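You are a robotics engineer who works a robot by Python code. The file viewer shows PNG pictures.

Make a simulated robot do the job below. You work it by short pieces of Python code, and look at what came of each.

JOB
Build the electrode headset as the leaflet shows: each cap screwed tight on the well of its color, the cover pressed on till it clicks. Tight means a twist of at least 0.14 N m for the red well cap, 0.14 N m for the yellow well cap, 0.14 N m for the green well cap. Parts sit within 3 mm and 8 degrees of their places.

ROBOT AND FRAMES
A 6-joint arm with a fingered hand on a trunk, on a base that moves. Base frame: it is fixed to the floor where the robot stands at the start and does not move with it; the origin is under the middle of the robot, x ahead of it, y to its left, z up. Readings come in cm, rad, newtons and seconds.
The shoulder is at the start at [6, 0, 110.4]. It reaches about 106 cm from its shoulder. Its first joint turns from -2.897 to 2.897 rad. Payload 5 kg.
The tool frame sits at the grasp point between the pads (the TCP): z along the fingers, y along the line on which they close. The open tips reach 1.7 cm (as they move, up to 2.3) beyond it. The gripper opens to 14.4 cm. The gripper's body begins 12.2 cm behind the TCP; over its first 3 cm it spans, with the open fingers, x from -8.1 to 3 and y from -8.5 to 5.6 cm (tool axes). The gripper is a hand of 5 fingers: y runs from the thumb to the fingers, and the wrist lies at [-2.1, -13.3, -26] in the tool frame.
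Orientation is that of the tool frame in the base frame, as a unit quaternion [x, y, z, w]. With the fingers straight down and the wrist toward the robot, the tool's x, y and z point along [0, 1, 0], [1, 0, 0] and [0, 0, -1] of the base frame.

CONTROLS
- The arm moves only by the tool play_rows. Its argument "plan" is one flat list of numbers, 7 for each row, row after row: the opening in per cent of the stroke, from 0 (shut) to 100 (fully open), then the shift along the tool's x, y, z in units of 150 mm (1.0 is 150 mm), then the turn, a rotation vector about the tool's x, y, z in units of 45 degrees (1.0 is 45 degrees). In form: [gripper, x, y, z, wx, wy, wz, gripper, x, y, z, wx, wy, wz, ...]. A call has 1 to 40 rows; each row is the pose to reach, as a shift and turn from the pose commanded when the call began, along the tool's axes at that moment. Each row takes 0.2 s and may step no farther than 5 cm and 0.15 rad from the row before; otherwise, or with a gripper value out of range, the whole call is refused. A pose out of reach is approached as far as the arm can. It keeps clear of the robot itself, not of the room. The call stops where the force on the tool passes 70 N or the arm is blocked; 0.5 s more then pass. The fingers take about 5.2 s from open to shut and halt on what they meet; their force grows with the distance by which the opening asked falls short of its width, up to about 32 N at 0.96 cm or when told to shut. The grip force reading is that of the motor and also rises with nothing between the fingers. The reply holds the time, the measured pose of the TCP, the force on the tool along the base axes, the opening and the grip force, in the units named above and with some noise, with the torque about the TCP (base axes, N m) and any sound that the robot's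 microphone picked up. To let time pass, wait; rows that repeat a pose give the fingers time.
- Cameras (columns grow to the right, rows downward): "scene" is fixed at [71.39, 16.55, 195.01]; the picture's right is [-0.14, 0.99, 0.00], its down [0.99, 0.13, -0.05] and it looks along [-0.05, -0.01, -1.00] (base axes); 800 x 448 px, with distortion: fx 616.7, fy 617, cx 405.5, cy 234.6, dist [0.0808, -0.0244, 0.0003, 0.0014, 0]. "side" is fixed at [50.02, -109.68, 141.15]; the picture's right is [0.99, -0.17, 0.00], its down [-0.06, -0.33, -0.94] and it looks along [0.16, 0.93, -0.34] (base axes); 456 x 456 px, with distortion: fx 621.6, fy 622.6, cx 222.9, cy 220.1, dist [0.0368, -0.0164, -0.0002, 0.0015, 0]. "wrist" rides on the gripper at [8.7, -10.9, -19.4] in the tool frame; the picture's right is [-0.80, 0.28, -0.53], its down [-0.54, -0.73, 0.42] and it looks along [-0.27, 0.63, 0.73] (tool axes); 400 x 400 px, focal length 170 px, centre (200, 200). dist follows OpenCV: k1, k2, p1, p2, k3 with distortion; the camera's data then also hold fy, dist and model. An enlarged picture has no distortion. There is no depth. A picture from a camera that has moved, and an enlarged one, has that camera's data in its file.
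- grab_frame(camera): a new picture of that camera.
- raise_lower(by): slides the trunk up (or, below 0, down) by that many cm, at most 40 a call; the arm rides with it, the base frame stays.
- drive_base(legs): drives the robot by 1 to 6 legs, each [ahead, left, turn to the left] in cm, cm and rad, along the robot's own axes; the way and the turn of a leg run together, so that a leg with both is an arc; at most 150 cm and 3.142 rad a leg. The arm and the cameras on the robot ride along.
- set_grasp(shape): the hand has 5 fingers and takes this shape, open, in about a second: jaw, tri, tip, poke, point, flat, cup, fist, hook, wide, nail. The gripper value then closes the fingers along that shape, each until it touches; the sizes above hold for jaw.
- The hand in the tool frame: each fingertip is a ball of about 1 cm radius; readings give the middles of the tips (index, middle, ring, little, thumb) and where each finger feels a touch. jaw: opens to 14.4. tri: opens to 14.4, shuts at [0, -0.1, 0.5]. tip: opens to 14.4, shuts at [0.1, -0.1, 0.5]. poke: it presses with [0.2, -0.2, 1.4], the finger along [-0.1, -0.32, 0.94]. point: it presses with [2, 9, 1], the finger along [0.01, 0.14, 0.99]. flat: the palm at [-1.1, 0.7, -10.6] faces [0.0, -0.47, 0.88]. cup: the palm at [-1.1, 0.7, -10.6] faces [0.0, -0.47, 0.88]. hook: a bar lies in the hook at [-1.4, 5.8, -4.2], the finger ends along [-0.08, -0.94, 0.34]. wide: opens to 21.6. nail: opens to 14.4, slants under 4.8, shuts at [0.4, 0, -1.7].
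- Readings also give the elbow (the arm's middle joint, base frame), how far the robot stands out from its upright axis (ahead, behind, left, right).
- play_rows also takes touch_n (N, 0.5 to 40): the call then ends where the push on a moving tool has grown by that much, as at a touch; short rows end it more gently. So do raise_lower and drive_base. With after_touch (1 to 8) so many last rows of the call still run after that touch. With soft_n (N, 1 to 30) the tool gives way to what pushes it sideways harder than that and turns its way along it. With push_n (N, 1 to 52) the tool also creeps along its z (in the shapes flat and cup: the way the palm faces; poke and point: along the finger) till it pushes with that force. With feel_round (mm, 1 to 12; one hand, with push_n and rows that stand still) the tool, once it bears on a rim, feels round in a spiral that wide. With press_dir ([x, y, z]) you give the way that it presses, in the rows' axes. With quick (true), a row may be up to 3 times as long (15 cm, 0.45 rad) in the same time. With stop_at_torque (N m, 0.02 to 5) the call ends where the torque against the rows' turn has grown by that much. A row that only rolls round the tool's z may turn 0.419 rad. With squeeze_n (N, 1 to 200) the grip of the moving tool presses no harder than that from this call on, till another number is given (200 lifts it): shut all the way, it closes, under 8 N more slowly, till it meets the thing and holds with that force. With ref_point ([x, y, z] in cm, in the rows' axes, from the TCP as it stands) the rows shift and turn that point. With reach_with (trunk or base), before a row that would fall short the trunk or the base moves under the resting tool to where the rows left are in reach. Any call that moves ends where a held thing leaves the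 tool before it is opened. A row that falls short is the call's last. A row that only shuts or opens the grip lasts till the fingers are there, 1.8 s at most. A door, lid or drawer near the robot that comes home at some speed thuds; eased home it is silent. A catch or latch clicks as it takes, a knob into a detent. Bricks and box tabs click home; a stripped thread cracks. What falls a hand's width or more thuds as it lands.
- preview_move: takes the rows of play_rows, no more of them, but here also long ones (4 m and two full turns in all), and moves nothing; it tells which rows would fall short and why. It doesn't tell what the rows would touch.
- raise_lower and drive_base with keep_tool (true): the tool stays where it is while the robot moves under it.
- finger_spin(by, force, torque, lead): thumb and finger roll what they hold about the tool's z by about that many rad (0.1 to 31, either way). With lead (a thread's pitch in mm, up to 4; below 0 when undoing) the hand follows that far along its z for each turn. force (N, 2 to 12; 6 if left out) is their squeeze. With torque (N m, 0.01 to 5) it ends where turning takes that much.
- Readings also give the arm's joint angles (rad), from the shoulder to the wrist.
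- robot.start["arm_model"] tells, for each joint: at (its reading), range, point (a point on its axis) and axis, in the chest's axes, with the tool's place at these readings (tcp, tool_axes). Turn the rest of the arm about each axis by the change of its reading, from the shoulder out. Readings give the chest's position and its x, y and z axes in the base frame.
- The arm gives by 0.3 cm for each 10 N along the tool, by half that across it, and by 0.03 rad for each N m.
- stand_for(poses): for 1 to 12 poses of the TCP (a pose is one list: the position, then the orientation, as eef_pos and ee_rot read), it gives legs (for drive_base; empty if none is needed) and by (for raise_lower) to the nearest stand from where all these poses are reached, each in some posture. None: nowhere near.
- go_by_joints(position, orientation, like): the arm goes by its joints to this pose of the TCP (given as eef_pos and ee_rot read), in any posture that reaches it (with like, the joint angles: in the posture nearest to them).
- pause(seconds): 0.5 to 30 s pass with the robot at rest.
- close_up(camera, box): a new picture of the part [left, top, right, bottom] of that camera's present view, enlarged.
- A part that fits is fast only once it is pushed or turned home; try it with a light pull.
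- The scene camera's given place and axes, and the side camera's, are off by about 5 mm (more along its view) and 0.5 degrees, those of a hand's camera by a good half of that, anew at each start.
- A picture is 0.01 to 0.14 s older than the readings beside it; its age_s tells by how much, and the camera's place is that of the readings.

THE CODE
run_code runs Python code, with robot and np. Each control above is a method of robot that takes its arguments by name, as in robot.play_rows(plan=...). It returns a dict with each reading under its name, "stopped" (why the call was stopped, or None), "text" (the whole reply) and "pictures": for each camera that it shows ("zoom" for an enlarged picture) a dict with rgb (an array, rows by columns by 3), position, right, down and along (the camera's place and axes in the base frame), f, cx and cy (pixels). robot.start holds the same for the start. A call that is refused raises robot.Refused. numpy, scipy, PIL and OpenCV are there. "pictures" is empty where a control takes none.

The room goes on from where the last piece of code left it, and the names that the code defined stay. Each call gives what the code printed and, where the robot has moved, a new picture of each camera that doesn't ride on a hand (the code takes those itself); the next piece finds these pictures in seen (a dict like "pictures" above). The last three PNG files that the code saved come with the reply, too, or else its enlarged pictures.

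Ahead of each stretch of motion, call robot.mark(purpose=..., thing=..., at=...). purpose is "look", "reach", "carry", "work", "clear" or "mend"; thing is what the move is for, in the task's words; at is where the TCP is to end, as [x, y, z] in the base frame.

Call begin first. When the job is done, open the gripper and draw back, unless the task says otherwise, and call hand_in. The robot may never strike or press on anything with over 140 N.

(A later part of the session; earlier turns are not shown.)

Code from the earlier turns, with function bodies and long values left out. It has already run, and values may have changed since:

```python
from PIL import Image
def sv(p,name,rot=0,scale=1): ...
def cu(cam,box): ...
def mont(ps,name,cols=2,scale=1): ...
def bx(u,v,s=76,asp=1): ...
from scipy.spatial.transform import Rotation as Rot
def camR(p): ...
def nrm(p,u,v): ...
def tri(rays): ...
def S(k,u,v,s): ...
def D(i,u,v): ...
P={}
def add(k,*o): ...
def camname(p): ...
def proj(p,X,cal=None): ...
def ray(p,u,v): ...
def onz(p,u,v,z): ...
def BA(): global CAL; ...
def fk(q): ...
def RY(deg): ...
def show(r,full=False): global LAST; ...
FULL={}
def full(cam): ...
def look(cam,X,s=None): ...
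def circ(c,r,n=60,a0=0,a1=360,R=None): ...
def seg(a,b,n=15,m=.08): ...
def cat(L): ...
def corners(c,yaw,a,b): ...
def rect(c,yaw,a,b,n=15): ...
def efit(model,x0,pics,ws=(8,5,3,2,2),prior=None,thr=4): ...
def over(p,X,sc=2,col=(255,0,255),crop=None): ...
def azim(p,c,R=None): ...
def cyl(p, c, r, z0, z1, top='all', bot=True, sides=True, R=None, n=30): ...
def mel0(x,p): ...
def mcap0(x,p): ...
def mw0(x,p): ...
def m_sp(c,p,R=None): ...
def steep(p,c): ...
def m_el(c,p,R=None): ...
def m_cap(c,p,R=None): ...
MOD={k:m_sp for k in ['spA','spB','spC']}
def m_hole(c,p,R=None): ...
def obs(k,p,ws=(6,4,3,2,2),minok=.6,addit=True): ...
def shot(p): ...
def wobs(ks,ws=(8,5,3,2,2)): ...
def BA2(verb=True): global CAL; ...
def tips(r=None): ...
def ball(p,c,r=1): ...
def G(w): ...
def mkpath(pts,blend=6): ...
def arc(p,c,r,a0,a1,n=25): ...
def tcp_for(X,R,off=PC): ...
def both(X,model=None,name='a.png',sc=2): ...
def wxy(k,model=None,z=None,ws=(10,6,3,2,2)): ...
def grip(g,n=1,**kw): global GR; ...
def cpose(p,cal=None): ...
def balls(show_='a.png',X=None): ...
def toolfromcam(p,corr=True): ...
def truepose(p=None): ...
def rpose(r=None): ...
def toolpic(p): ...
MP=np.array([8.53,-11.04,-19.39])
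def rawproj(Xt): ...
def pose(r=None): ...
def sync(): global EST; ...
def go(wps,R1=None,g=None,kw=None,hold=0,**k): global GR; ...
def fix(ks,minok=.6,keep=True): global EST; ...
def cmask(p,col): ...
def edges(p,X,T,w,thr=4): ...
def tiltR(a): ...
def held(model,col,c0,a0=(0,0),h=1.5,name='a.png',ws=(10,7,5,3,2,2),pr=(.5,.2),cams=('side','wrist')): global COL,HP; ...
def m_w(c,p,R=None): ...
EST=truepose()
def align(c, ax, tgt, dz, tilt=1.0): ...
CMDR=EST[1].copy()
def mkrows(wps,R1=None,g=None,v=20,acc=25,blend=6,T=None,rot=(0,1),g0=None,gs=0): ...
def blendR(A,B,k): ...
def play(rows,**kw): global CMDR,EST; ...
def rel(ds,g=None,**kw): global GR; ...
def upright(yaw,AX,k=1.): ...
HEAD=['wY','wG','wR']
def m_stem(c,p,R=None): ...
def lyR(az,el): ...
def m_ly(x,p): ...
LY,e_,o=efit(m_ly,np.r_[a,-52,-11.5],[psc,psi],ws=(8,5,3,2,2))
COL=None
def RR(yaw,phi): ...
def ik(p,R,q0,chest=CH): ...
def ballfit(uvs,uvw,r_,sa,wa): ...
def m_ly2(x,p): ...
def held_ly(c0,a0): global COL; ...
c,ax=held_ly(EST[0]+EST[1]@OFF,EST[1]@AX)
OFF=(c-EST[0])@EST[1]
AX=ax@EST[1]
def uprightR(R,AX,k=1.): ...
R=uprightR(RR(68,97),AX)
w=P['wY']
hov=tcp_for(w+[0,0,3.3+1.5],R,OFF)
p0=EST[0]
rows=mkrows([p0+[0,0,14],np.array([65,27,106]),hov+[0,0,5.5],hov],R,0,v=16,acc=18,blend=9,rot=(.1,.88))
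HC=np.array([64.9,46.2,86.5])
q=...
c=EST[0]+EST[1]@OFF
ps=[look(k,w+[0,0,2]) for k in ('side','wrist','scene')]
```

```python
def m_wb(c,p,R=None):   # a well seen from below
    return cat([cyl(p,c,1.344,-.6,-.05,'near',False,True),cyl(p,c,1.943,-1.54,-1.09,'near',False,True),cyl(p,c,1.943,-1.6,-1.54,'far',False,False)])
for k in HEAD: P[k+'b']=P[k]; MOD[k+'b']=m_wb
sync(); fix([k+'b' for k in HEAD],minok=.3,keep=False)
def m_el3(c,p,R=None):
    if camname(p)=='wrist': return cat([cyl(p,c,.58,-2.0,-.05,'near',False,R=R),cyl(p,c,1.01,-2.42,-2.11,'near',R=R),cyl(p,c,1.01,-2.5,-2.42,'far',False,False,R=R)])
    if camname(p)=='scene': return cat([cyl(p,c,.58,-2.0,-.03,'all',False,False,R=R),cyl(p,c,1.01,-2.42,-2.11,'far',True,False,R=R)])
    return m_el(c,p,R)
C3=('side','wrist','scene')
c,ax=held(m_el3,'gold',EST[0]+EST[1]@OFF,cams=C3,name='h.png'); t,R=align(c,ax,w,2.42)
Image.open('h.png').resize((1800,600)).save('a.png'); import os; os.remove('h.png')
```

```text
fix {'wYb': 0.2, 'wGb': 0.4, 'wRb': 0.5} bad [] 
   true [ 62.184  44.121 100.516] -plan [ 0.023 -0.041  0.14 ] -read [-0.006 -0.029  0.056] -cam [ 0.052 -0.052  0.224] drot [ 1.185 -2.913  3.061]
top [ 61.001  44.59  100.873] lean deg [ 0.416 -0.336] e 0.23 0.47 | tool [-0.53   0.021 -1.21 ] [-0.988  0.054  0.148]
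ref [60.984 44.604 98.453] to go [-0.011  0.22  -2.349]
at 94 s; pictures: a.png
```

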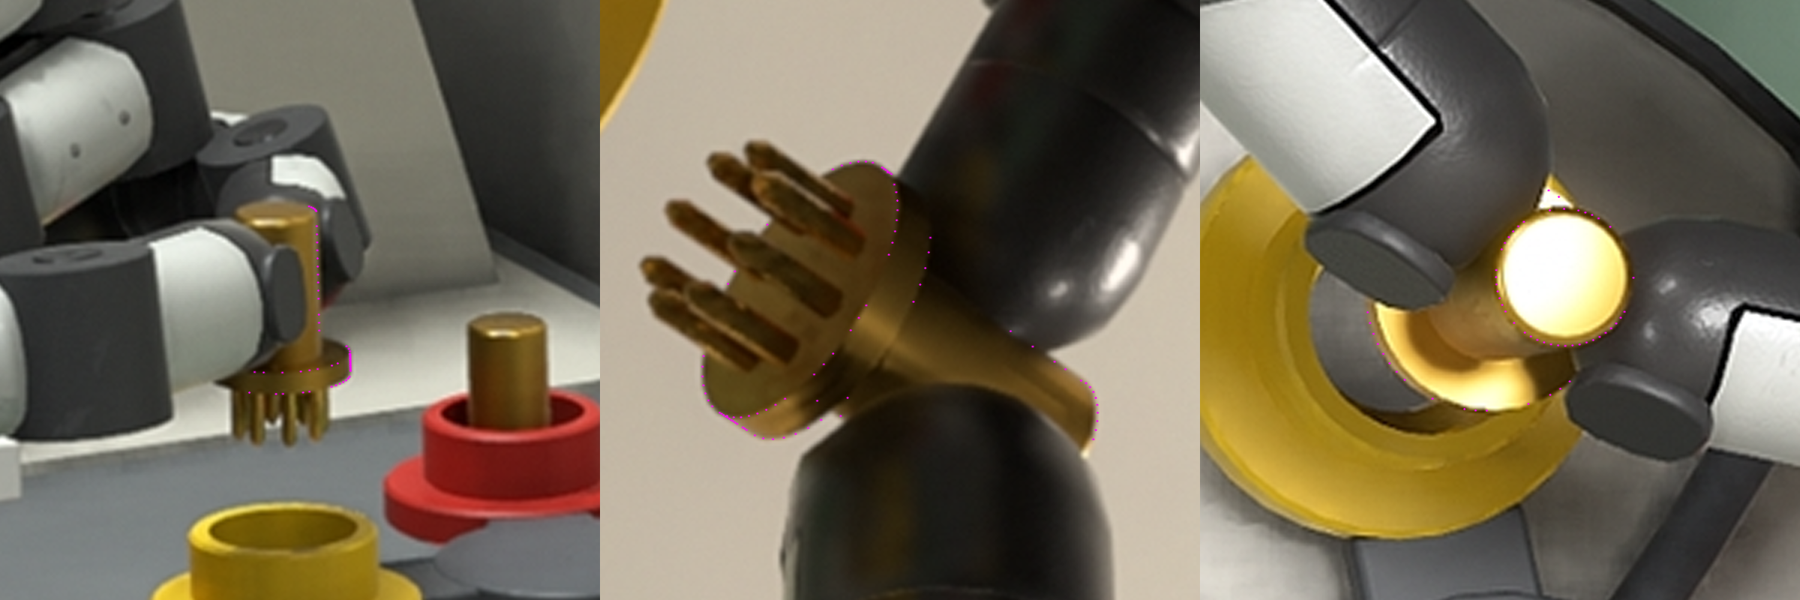

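```python
_mont=mont
def mont(ps,name,cols=2,scale=1):
    wd=max(np.asarray(p['rgb'] if isinstance(p,dict) else p).shape[1] for p in ps)*cols
    _mont(ps,name,cols,min(scale,1850/wd))
OFF=(c-EST[0])@EST[1]; d=np.array([0,.15,-2.1])
go([EST[0]+d*[1,1,.4],EST[0]+d],None,v=2.5,acc=4,blend=.5)
HB=[k+'b' for k in HEAD]
fix(HB,minok=.3,keep=False); c,ax=held(m_el3,'gold',EST[0]+EST[1]@OFF,cams=C3); t,R=align(c,ax,w,2.42)
```

```text
t 96.4 pos [62.0, 44.24, 98.23] rot [0.145, 0.641, -0.125, 0.743] F [0.2, -0.9, -0.2] T [0.01, -0.03, 0.02] w 0.58 gf 5.0 stop None ['touch: [[0.46, 0.52, -1.44], -, -, -, [0.41, -0.59, -1.56]]', "joints allow a turn about the tool's z of: [0.349, -2.443]"]
fix {'wGb': 0.1} bad [('wYb', 0.27, 0.28), ('wRb', 0.37, 0.09)] 
   true [61.939 44.266 98.338] -plan [-0.244 -0.005 -0.077] -read [-0.061  0.026  0.108] -cam [-0.134 -0.045  0.314] drot [-1.644  0.275 -2.151]
top [60.869 44.737 98.742] lean deg [ 0.561 -0.483] e 0.4 0.42 | tool [-0.56   0.064 -1.101] [-0.987  0.051  0.152]
ref [60.845 44.757 96.322] to go [ 0.128  0.067 -0.219]
at 96 s; pictures: scene, side, a.png
```

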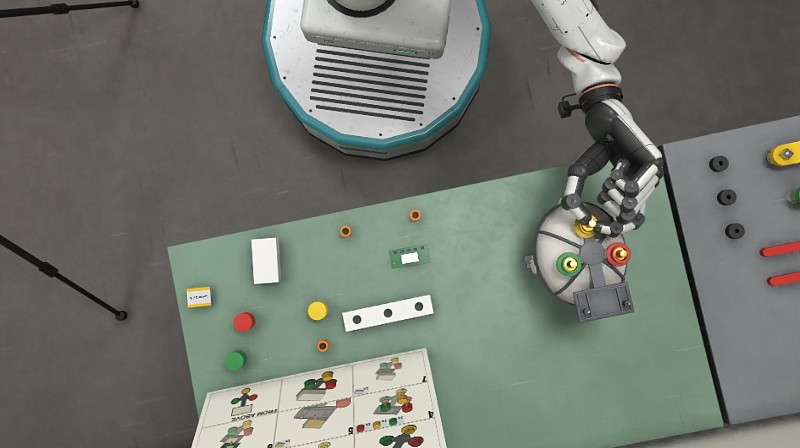

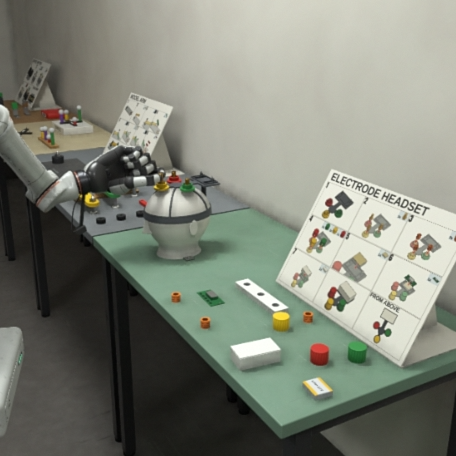

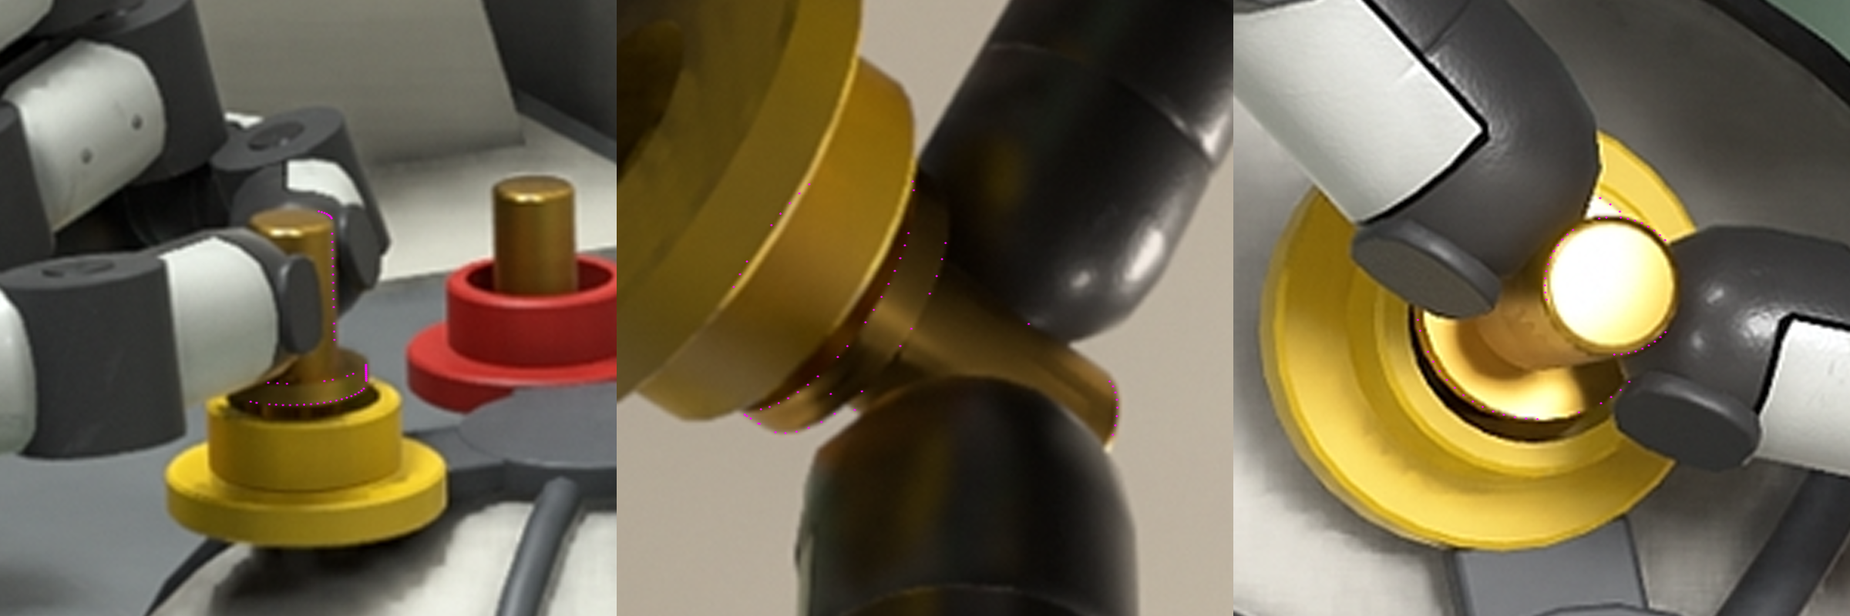

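```python
c,ax=held(m_el3,'gold',c,cams=('side','scene'),ws=(4,3,2,2),pr=(.5,.02)); t,R=align(c,ax,w,2.42)
d=w-(c-2.42*ax); d=np.r_[d[:2]*.75,-.12]
rel([d*.5,d,d])
c,ax=held(m_el3,'gold',c+d,cams=('side','scene'),ws=(6,4,3,2,2),pr=(.5,.02)); t,R=align(c,ax,w,2.42)
```

```text
top [60.869 44.729 98.723] lean deg [ 0.076 -0.209] e 0.23 0.45 | tool [-0.542  0.055 -1.101] [-0.988  0.052  0.142]
ref [60.866 44.737 96.303] to go [ 0.107  0.087 -0.2  ]
t 97.1 pos [62.07, 44.4, 98.19] rot [0.145, 0.641, -0.125, 0.743] F [-0.1, 0.4, -0.5] T [0.0, -0.01, 0.0] w 0.58 gf 4.5 stop None ['touch: [[0.52, 0.54, -1.45], -, -, -, [0.34, -0.63, -1.49]]', "joints allow a turn about the tool's z of: [0.349, -2.443]"]
top [60.865 44.895 98.445] lean deg [-3.904  2.508] e 0.38 0.43 | tool [-0.398  0.109 -1.238] [-0.996  0.07   0.06 ]
ref [61.029 44.789 96.033] to go [-0.056  0.035  0.07 ]
at 97 s; pictures: scene, side, a.png
```

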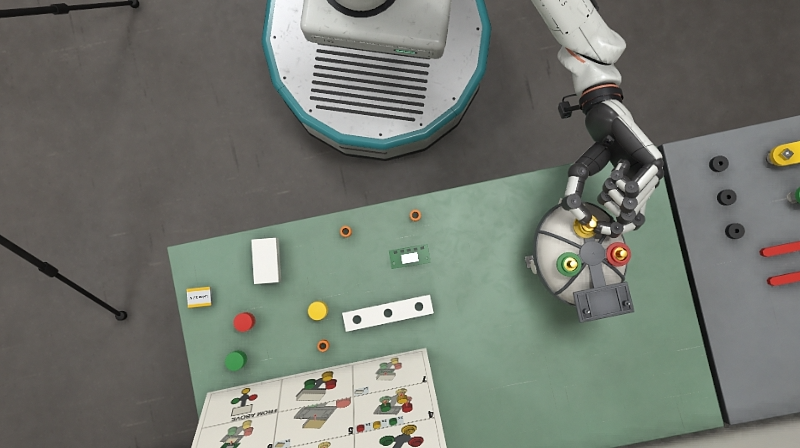

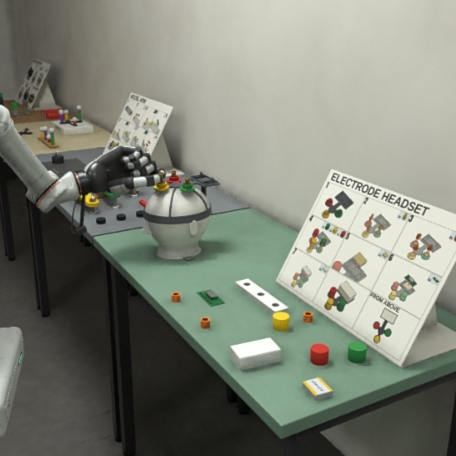

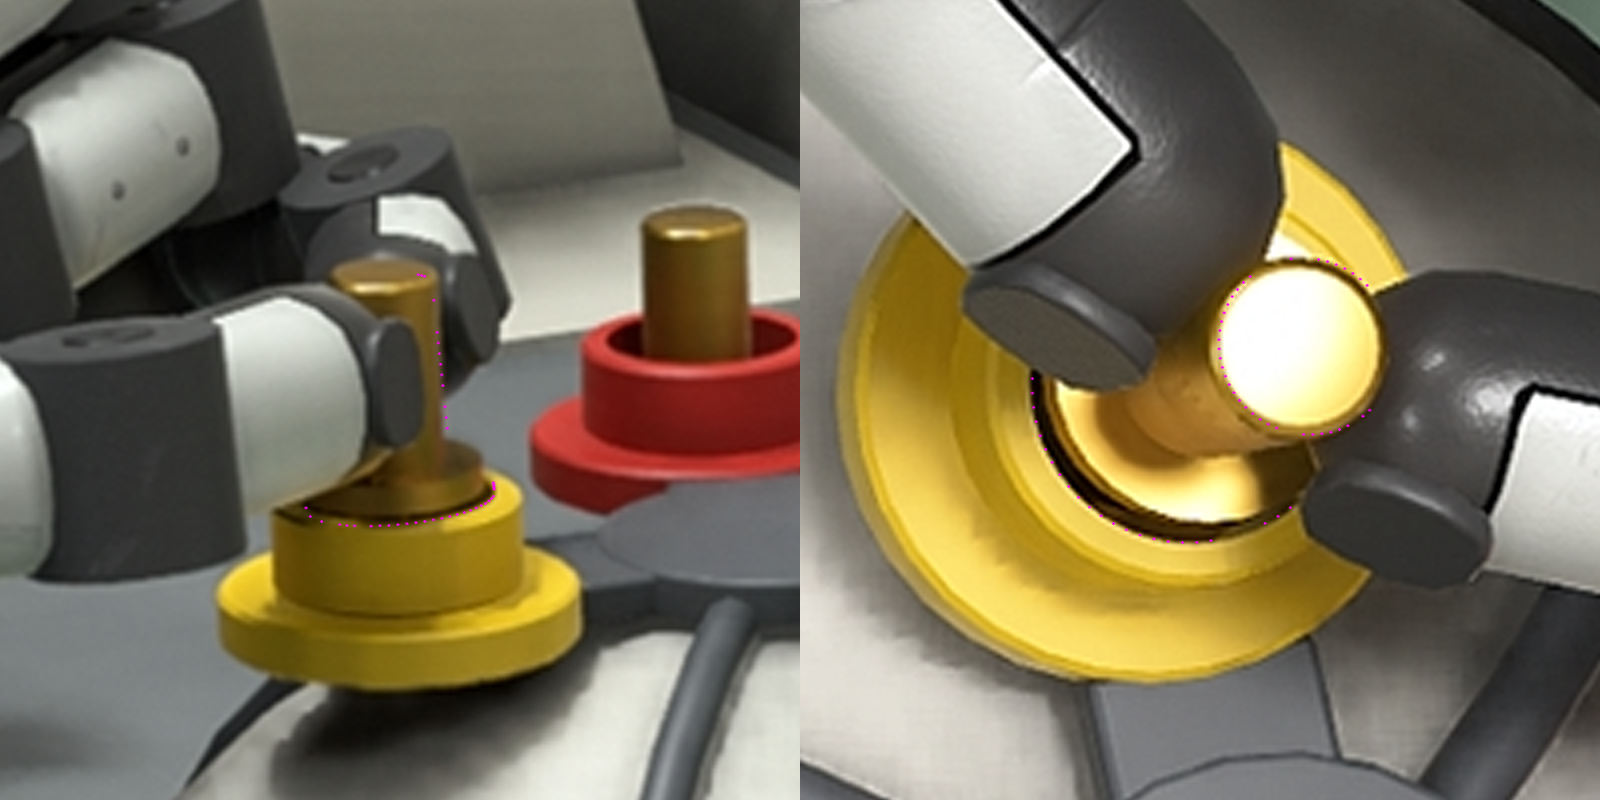

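```python
def m_top(c,p,R=None):
    if camname(p)=='scene': return circ(c-[0,0,.03],.53)
    return cat([cyl(p,c,.58,-1.8,-.06,'far',False),cyl(p,c,1.01,-2.42,-2.11,None,False,True)])
c,ax=held(m_top,'any',np.array([60.9,44.85,98.58]),cams=('side','scene'),ws=(3,2,2,2),pr=(.5,1e-4)); t,R=align(c,ax+1e-9,w,2.42)
```

```text
top [60.906 44.783 98.626] lean deg [0. 0.] e 0.4 0.71 | tool [-0.571  0.031 -1.133] [-0.989  0.055  0.14 ]
code34:12: RuntimeWarning: invalid value encountered in arccos
  rv=np.cross(ax,[0,0,1.]); D_=Rot.from_rotvec(rv/np.linalg.norm(rv)*np.arccos(ax[2])*tilt).as_matrix(); ref=c-ax*dz
ref [60.906 44.783 96.206] to go [ 0.067  0.041 -0.103]
at 97 s; pictures: a.png
```

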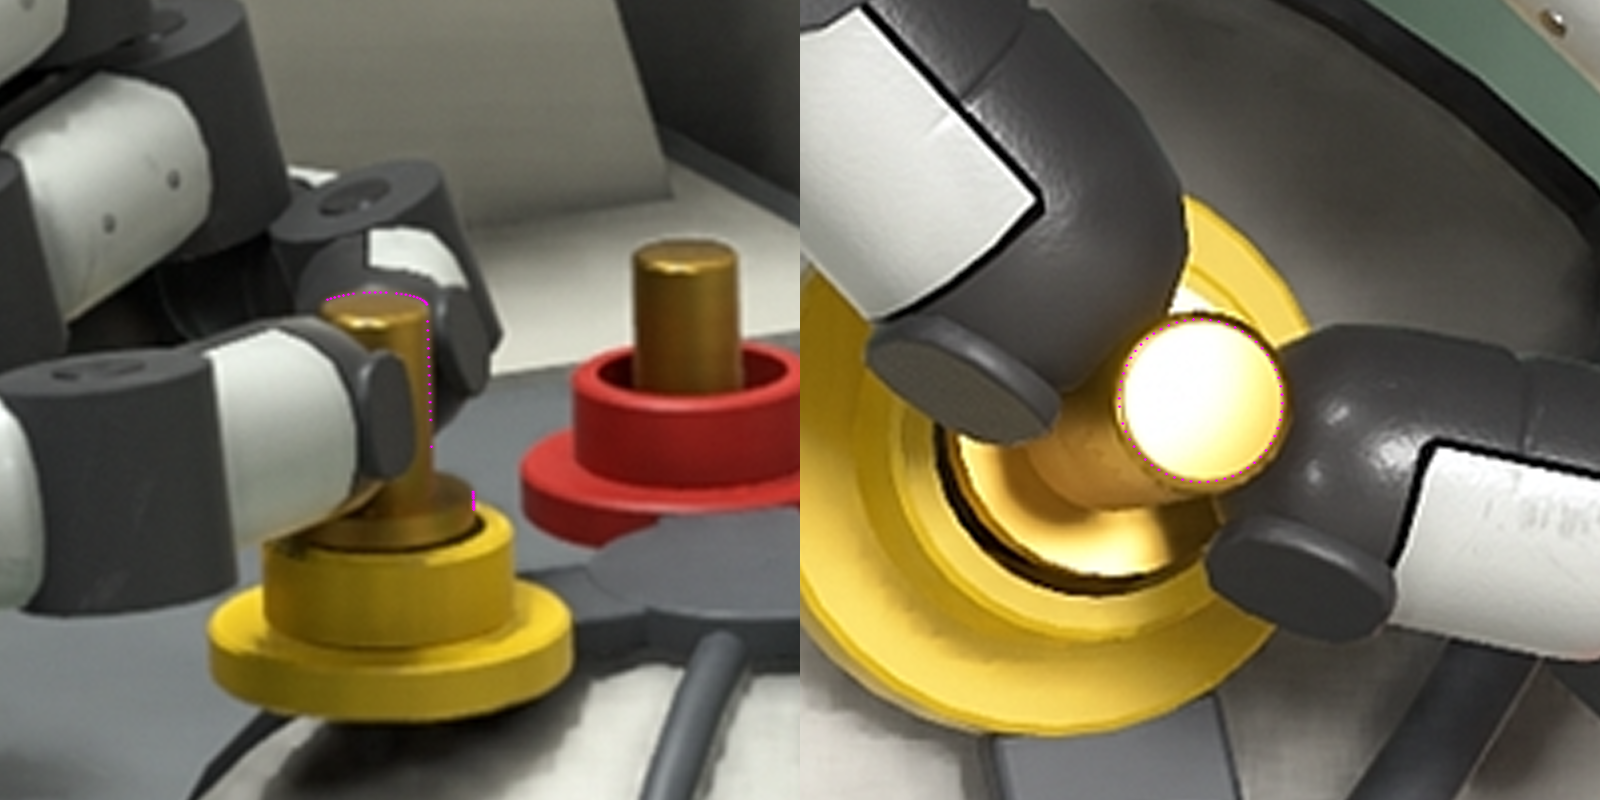

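```python
d=np.array([.07,.04,0])
rel([d,d+[0,0,-.05],d+[0,0,-.15],d+[0,0,-.27],d+[0,0,-.38]],touch_n=2.5)
c,ax=held(m_top,'any',c+d+[0,0,-.33],cams=('side','scene'),ws=(5,3,2,2,2),pr=(.5,1e-4)); print(w-(c-[0,0,2.42]))
```

```text
t 98.7 pos [62.01, 44.45, 98.03] rot [0.145, 0.641, -0.125, 0.743] F [-1.6, -0.2, 1.7] T [-0.03, 0.01, 0.03] w 0.55 gf 5.2 stop stopped in row 5: the force on the tool changed by as much as was asked; the commanded pose now lies on the row's line, as far along as the tool got ['touch: [[0.53, 0.49, -1.4], -, -, -, [0.28, -0.53, -1.51]]', "joints allow a turn about the tool's z of: [0.349, -2.443]", "stopped in row 5: the force on the tool changed by as much as was asked; the commanded pose now lies on the row's line, as far along as the tool got"]
top [60.854 44.866 98.165] lean deg [0. 0.] e 0.37 0.53 | tool [-0.467 -0.09  -1.188] [-0.989  0.055  0.137]
[ 0.119 -0.042  0.358]
at 99 s; pictures: scene, side, a.png
```

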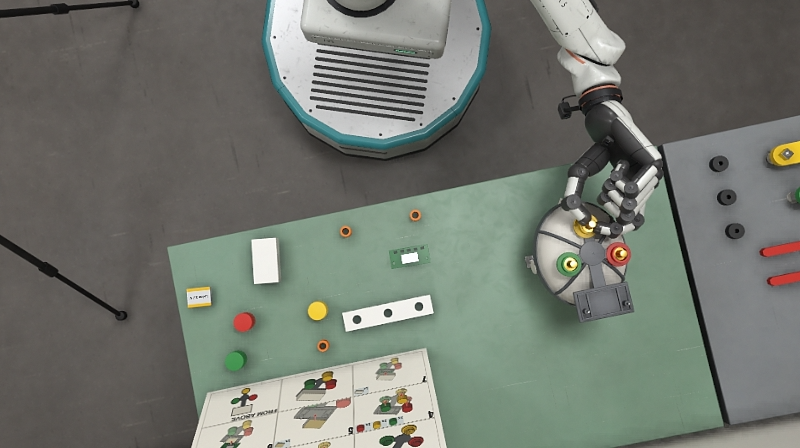

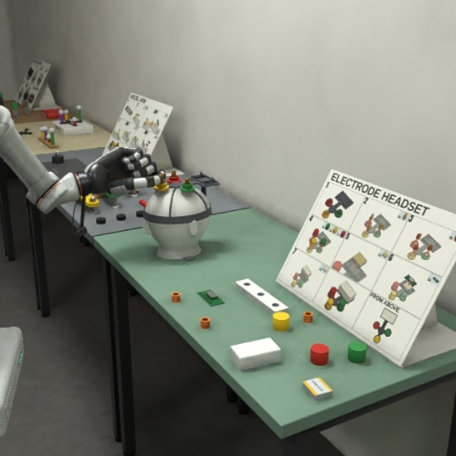

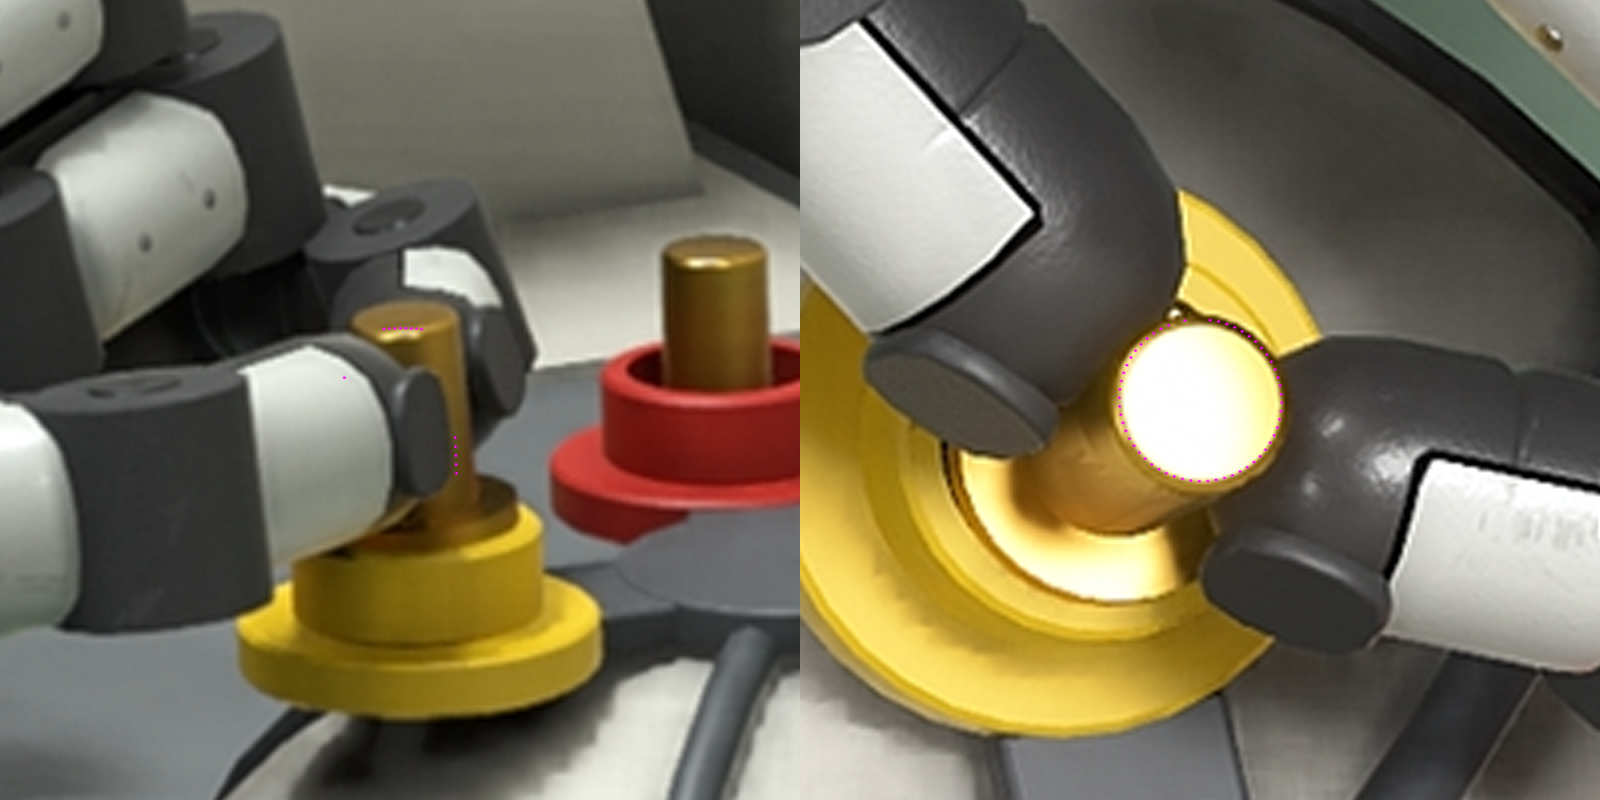

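```python
def m_top2(c,p,R=None):
    if camname(p)=='scene': return cat([circ(c-[0,0,.03],.53,R=R),circ(c-2.11*R[:,2],.99,30,-100,20,R)])
    return cat([cyl(p,c,.58,-1.8,-.06,'far',False,R=R),cyl(p,c,1.01,-2.42,-2.11,None,False,True,R=R),circ(c-2.11*R[:,2],1.0,20,-80,40,R)])
c,ax=held(m_top2,'any',np.array([60.88,44.8,98.45]),(-.08,0),cams=('side','scene'),ws=(3,2,2,2),pr=(.5,.1)); t,R=align(c,ax,w,2.42)
sv(look('wrist',w+[0,0,.5],40),'b.png',scale=2)
```

```text
top [60.905 44.771 98.452] lean deg [-4.656 -1.345] e 0.32 0.75 | tool [-0.743 -0.144 -1.066] [-0.997  0.003  0.071]
ref [61.102 44.828 96.041] to go [-0.128 -0.004  0.063]
at 99 s; pictures: a.png, b.png
```

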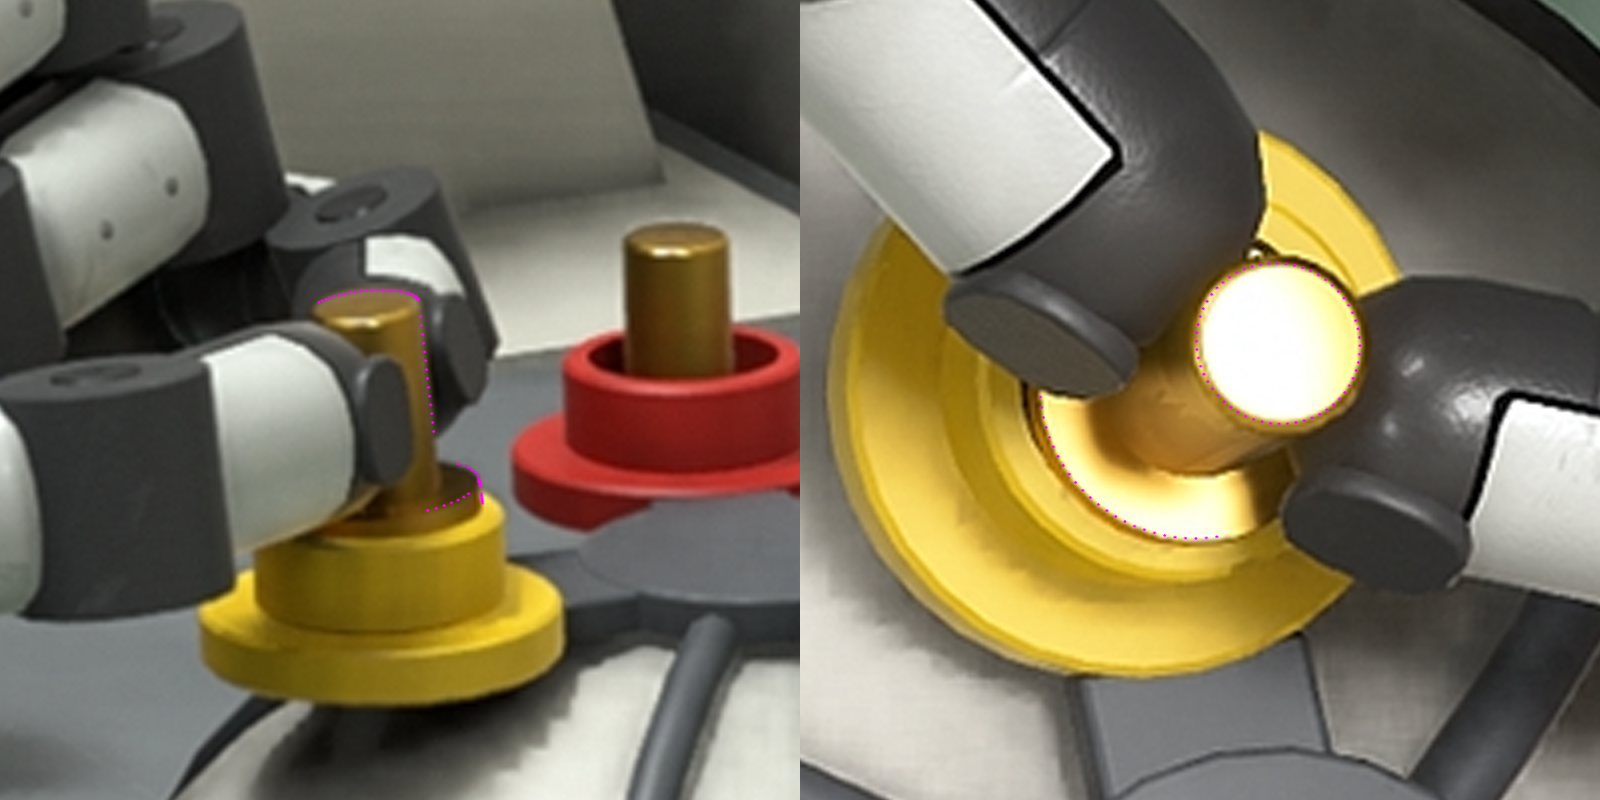

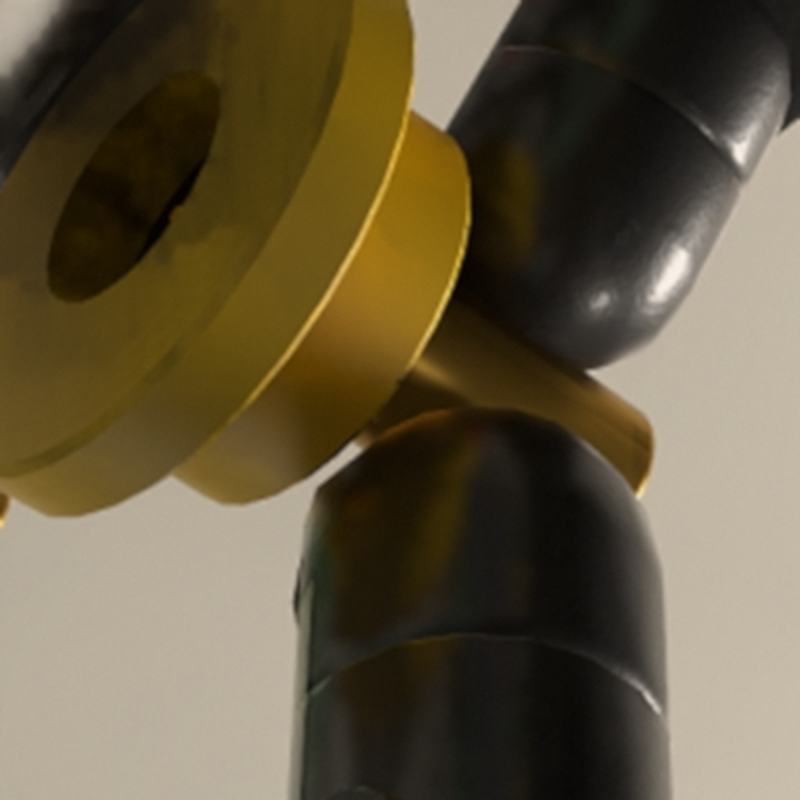

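```python
rel([[-.02,0,.08],[-.08,0,.12],[-.13,0,.12]])
c,ax=held(m_top2,'any',c+[-.1,0,.08],ax[:2],cams=('side','scene'),ws=(4,3,2,2,2),pr=(.5,.1)); t,R=align(c,ax,w,2.42)
```

```text
t 99.4 pos [62.2, 44.41, 98.0] rot [0.143, 0.64, -0.125, 0.744] F [-0.1, 0.0, 0.4] T [-0.01, -0.01, -0.03] w 0.49 gf 4.8 stop None ['touch: [[0.47, 0.52, -1.38], -, -, -, [0.47, -0.54, -1.52]]', "joints allow a turn about the tool's z of: [0.349, -2.443]"]
top [60.987 44.737 98.504] lean deg [-3.595 -3.71 ] e 0.32 0.74 | tool [-0.644 -0.101 -0.869] [-0.994 -0.028  0.103]
ref [61.138 44.894 96.093] to go [-0.165 -0.07   0.01 ]
at 99 s; pictures: scene, side, a.png
```

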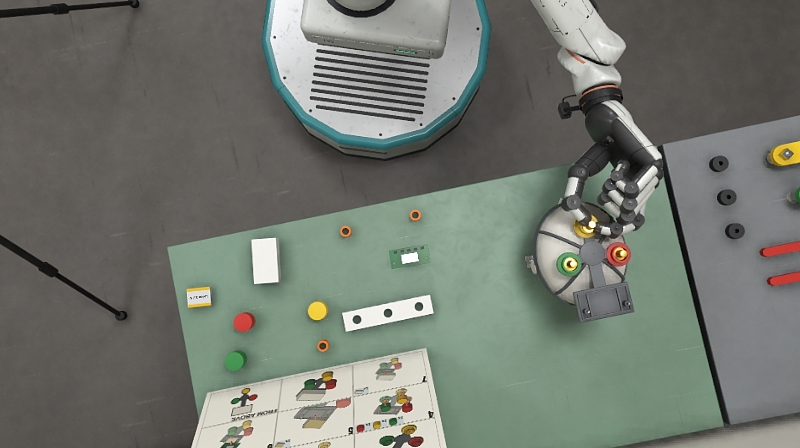

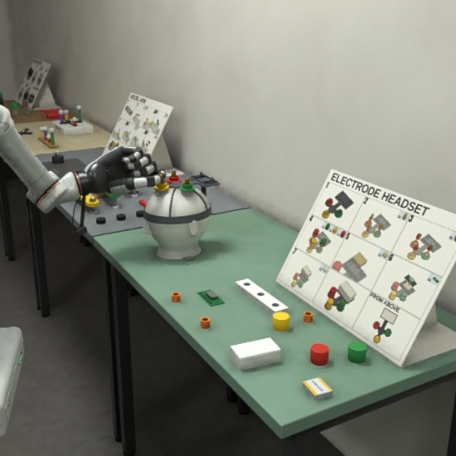

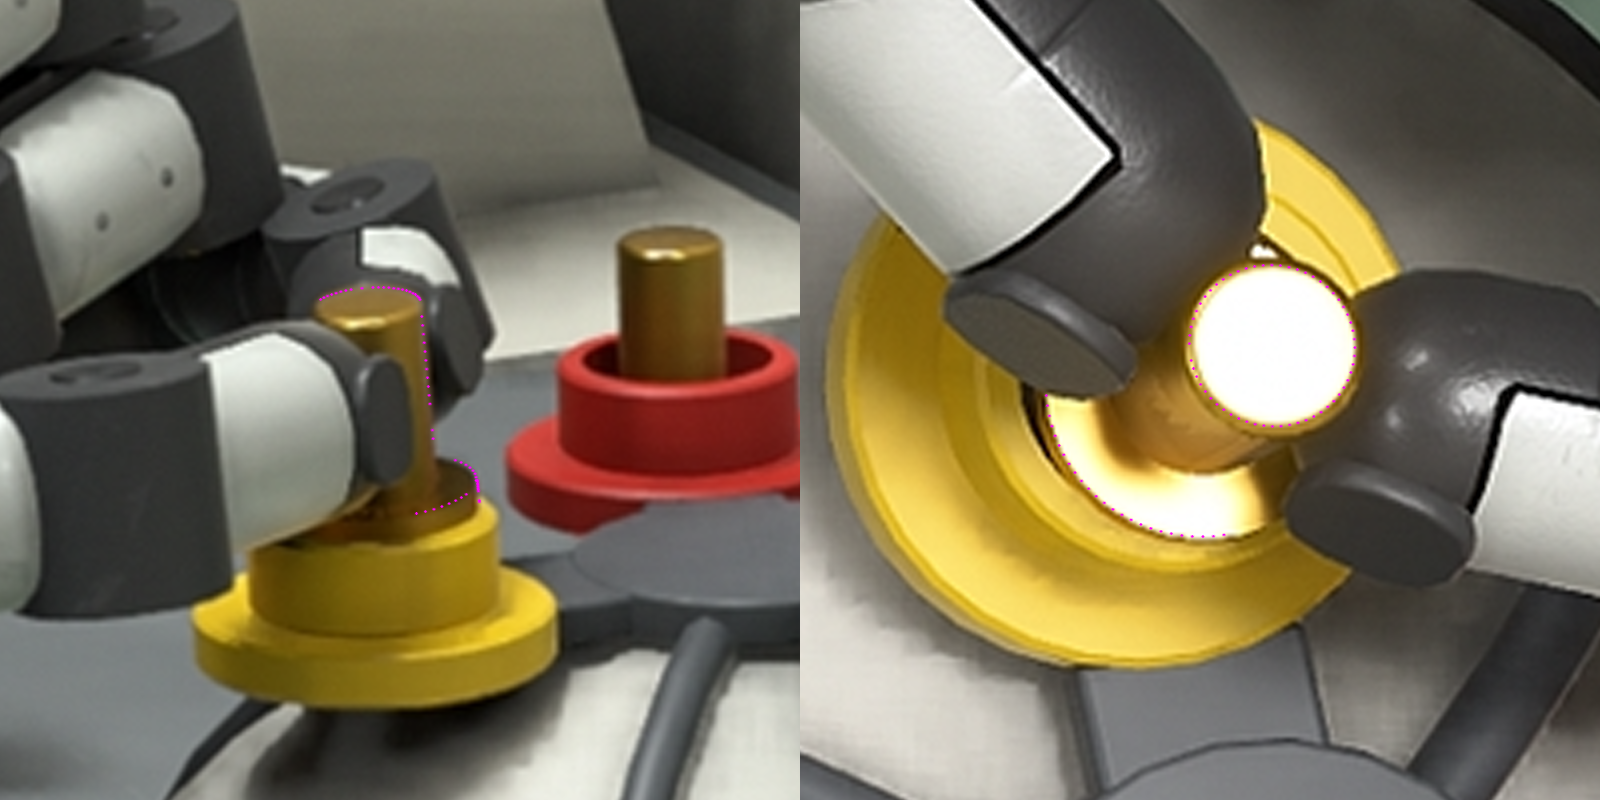

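```python
rel([[-.07,-.02,0],[-.14,-.05,-.02],[-.14,-.05,-.05]])
c,ax=held(m_top2,'any',c+[-.14,-.05,-.03],ax[:2],cams=('side','scene'),ws=(4,3,2,2,2),pr=(.5,.1)); t,R=align(c,ax,w,2.42)
```

```text
t 100.2 pos [62.11, 44.52, 98.17] rot [0.143, 0.64, -0.125, 0.744] F [-0.2, 1.0, -0.9] T [0.0, 0.01, -0.02] w 0.49 gf 5.2 stop None ['touch: [[0.56, 0.48, -1.38], -, -, -, [0.37, -0.55, -1.54]]', "joints allow a turn about the tool's z of: [0.349, -2.443]"]
top [60.756 44.863 98.26 ] lean deg [-5.116 -4.042] e 0.33 0.62 | tool [-0.466  0.018 -1.044] [-0.996 -0.043  0.081]
ref [60.972 45.033 95.856] to go [ 0.002 -0.209  0.248]
at 100 s; pictures: scene, side, a.png
```

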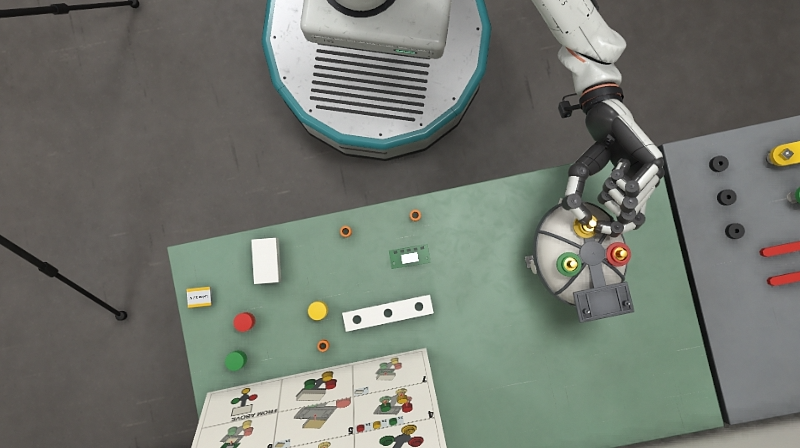

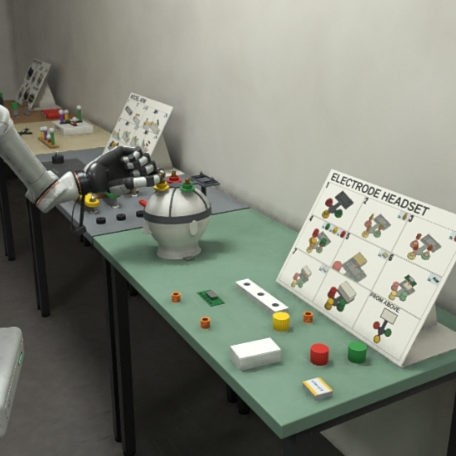

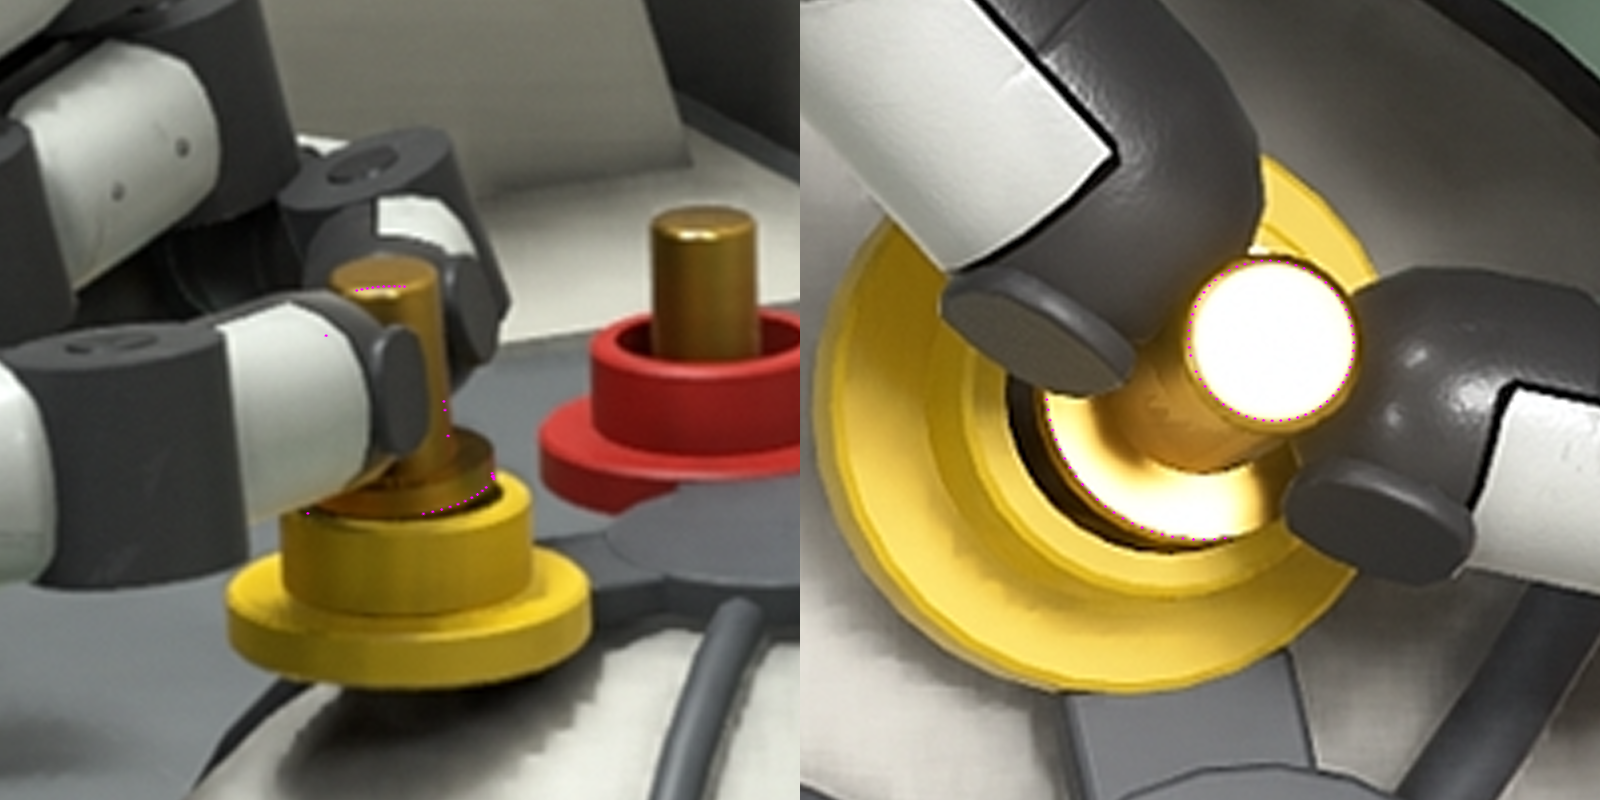

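```python
def held(model,col,c0,a0=(0,0),h=1.5,name='a.png',ws=(6,4,3,2,2),pr=(.5,.2),cams=('side','wrist'),spread=.2):
    global COL,HP
    ps=[look(c,np.asarray(c0)-[0,0,h]) for c in cams]; COL=col; HP=ps
    m=lambda x,p:model(x[:3],p,tiltR(x[3:])); best=None
    try:
        for d in [np.zeros(3)]+[s_*spread*np.eye(3)[i] for i in range(3) for s_ in(1,-1)]:
            x,e,ok=efit(m,np.r_[c0+d,a0],ps,ws=ws,prior=np.array([pr[0]]*3+[pr[1]]*2),thr=2.5)
            sc=0
            for p in ps:
                X,T=m(x,p); E,n,o=edges(p,X,T,2,2.5); sc+=np.sum(o*np.exp(-.5*(np.sum((proj(p,X)-E)*n,1)/.5)**2))
            if best is None or sc>best[0]: best=(sc,x,e,ok)
        sc,x,e,ok=best; ims=[]
        for p in ps:
            X,T=m(x,p); o=edges(p,X,T,1.5,2.5)[2]; ims.append(over(p,X[o] if o.any() else X,4,crop=800))
    finally: COL=None
    mont(ims,name,len(ims)); ax=tiltR(x[3:])[:,2]
    print('top',x[:3],'lean deg',np.degrees(x[3:]),'e',round(e,2),round(ok,2),'| tool',(x[:3]-EST[0])@EST[1],ax@EST[1]); return x[:3],ax
c,ax=held(m_top2,'any',np.array([60.8,44.75,98.6]),(-.063,-.065),cams=('side','scene'),ws=(4,3,2,2,2),pr=(.5,.05)); t,R=align(c,ax,w,2.42)
```

```text
top [60.798 44.756 98.617] lean deg [-4.234 -4.071] e 0.32 0.76 | tool [-0.813 -0.047 -0.917] [-0.995 -0.038  0.095]
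ref [60.976 44.927 96.21 ] to go [-0.003 -0.103 -0.106]
at 100 s; pictures: a.png
```

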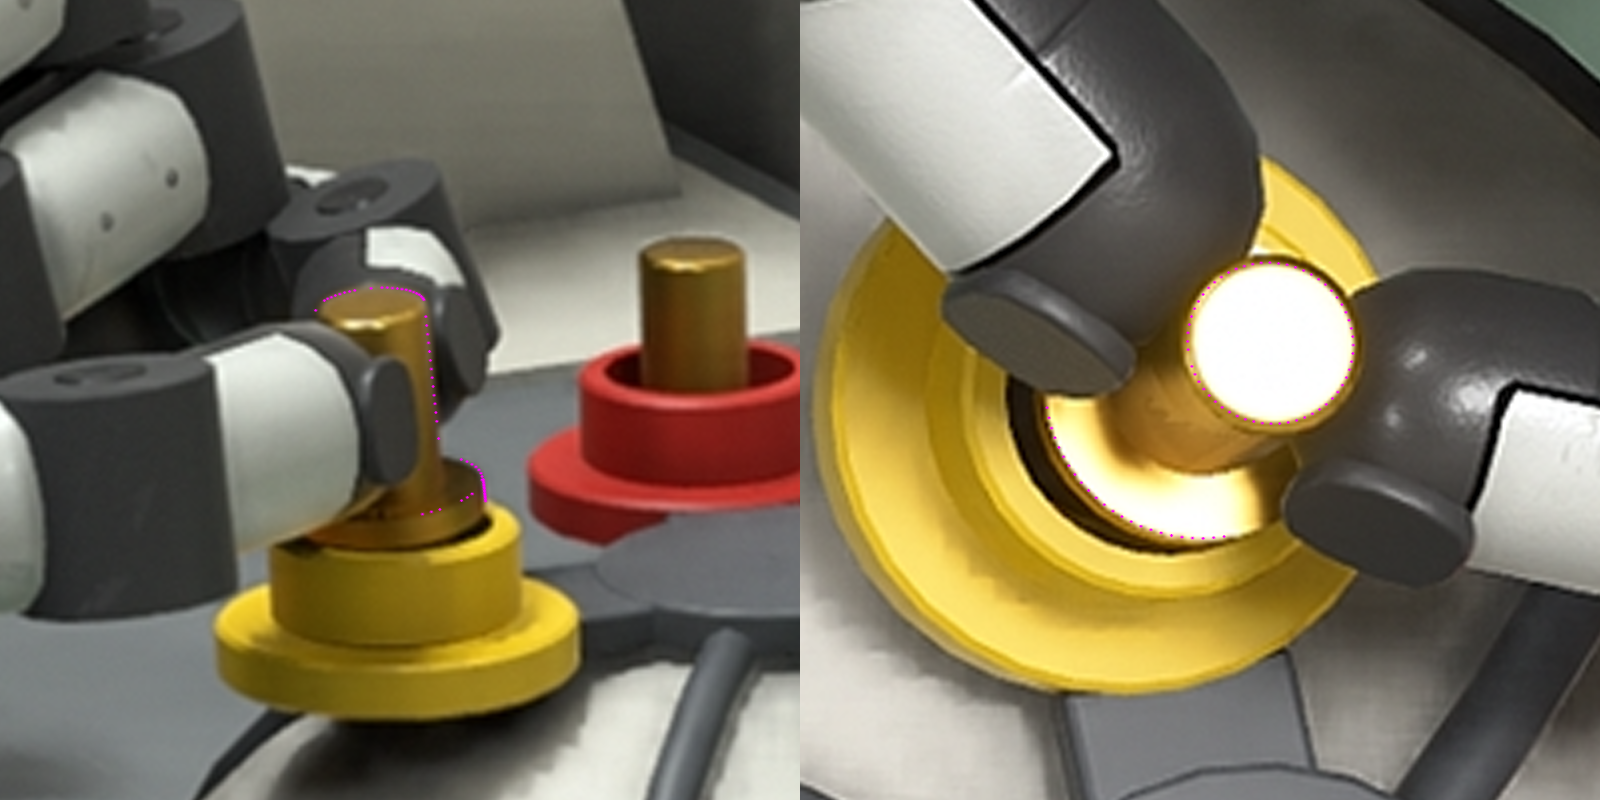

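```python
rel([[0,-.03,-.08],[-.02,-.08,-.13],[-.04,-.12,-.16],[-.05,-.13,-.24],[-.05,-.13,-.33]])
c,ax=held(m_top2,'any',c+[-.03,-.12,-.3],ax[:2],cams=('side','scene'),ws=(4,3,2,2,2),pr=(.5,.05)); t,R=align(c,ax,w,2.42)
```

```text
t 101.5 pos [62.0, 44.38, 97.69] rot [0.143, 0.64, -0.125, 0.744] F [-0.3, -0.4, 1.0] T [-0.02, 0.01, -0.03] w 0.48 gf 4.6 stop None ['touch: [[0.47, 0.5, -1.4], -, -, -, [0.47, -0.55, -1.52]]', "joints allow a turn about the tool's z of: [0.349, -2.443]"]
top [60.764 44.623 98.239] lean deg [-4.99  -4.407] e 0.27 0.71 | tool [-0.763 -0.046 -0.907] [-0.995 -0.049  0.085]
ref [60.974 44.809 95.835] to go [-0.001  0.016  0.268]
at 102 s; pictures: scene, side, a.png
```

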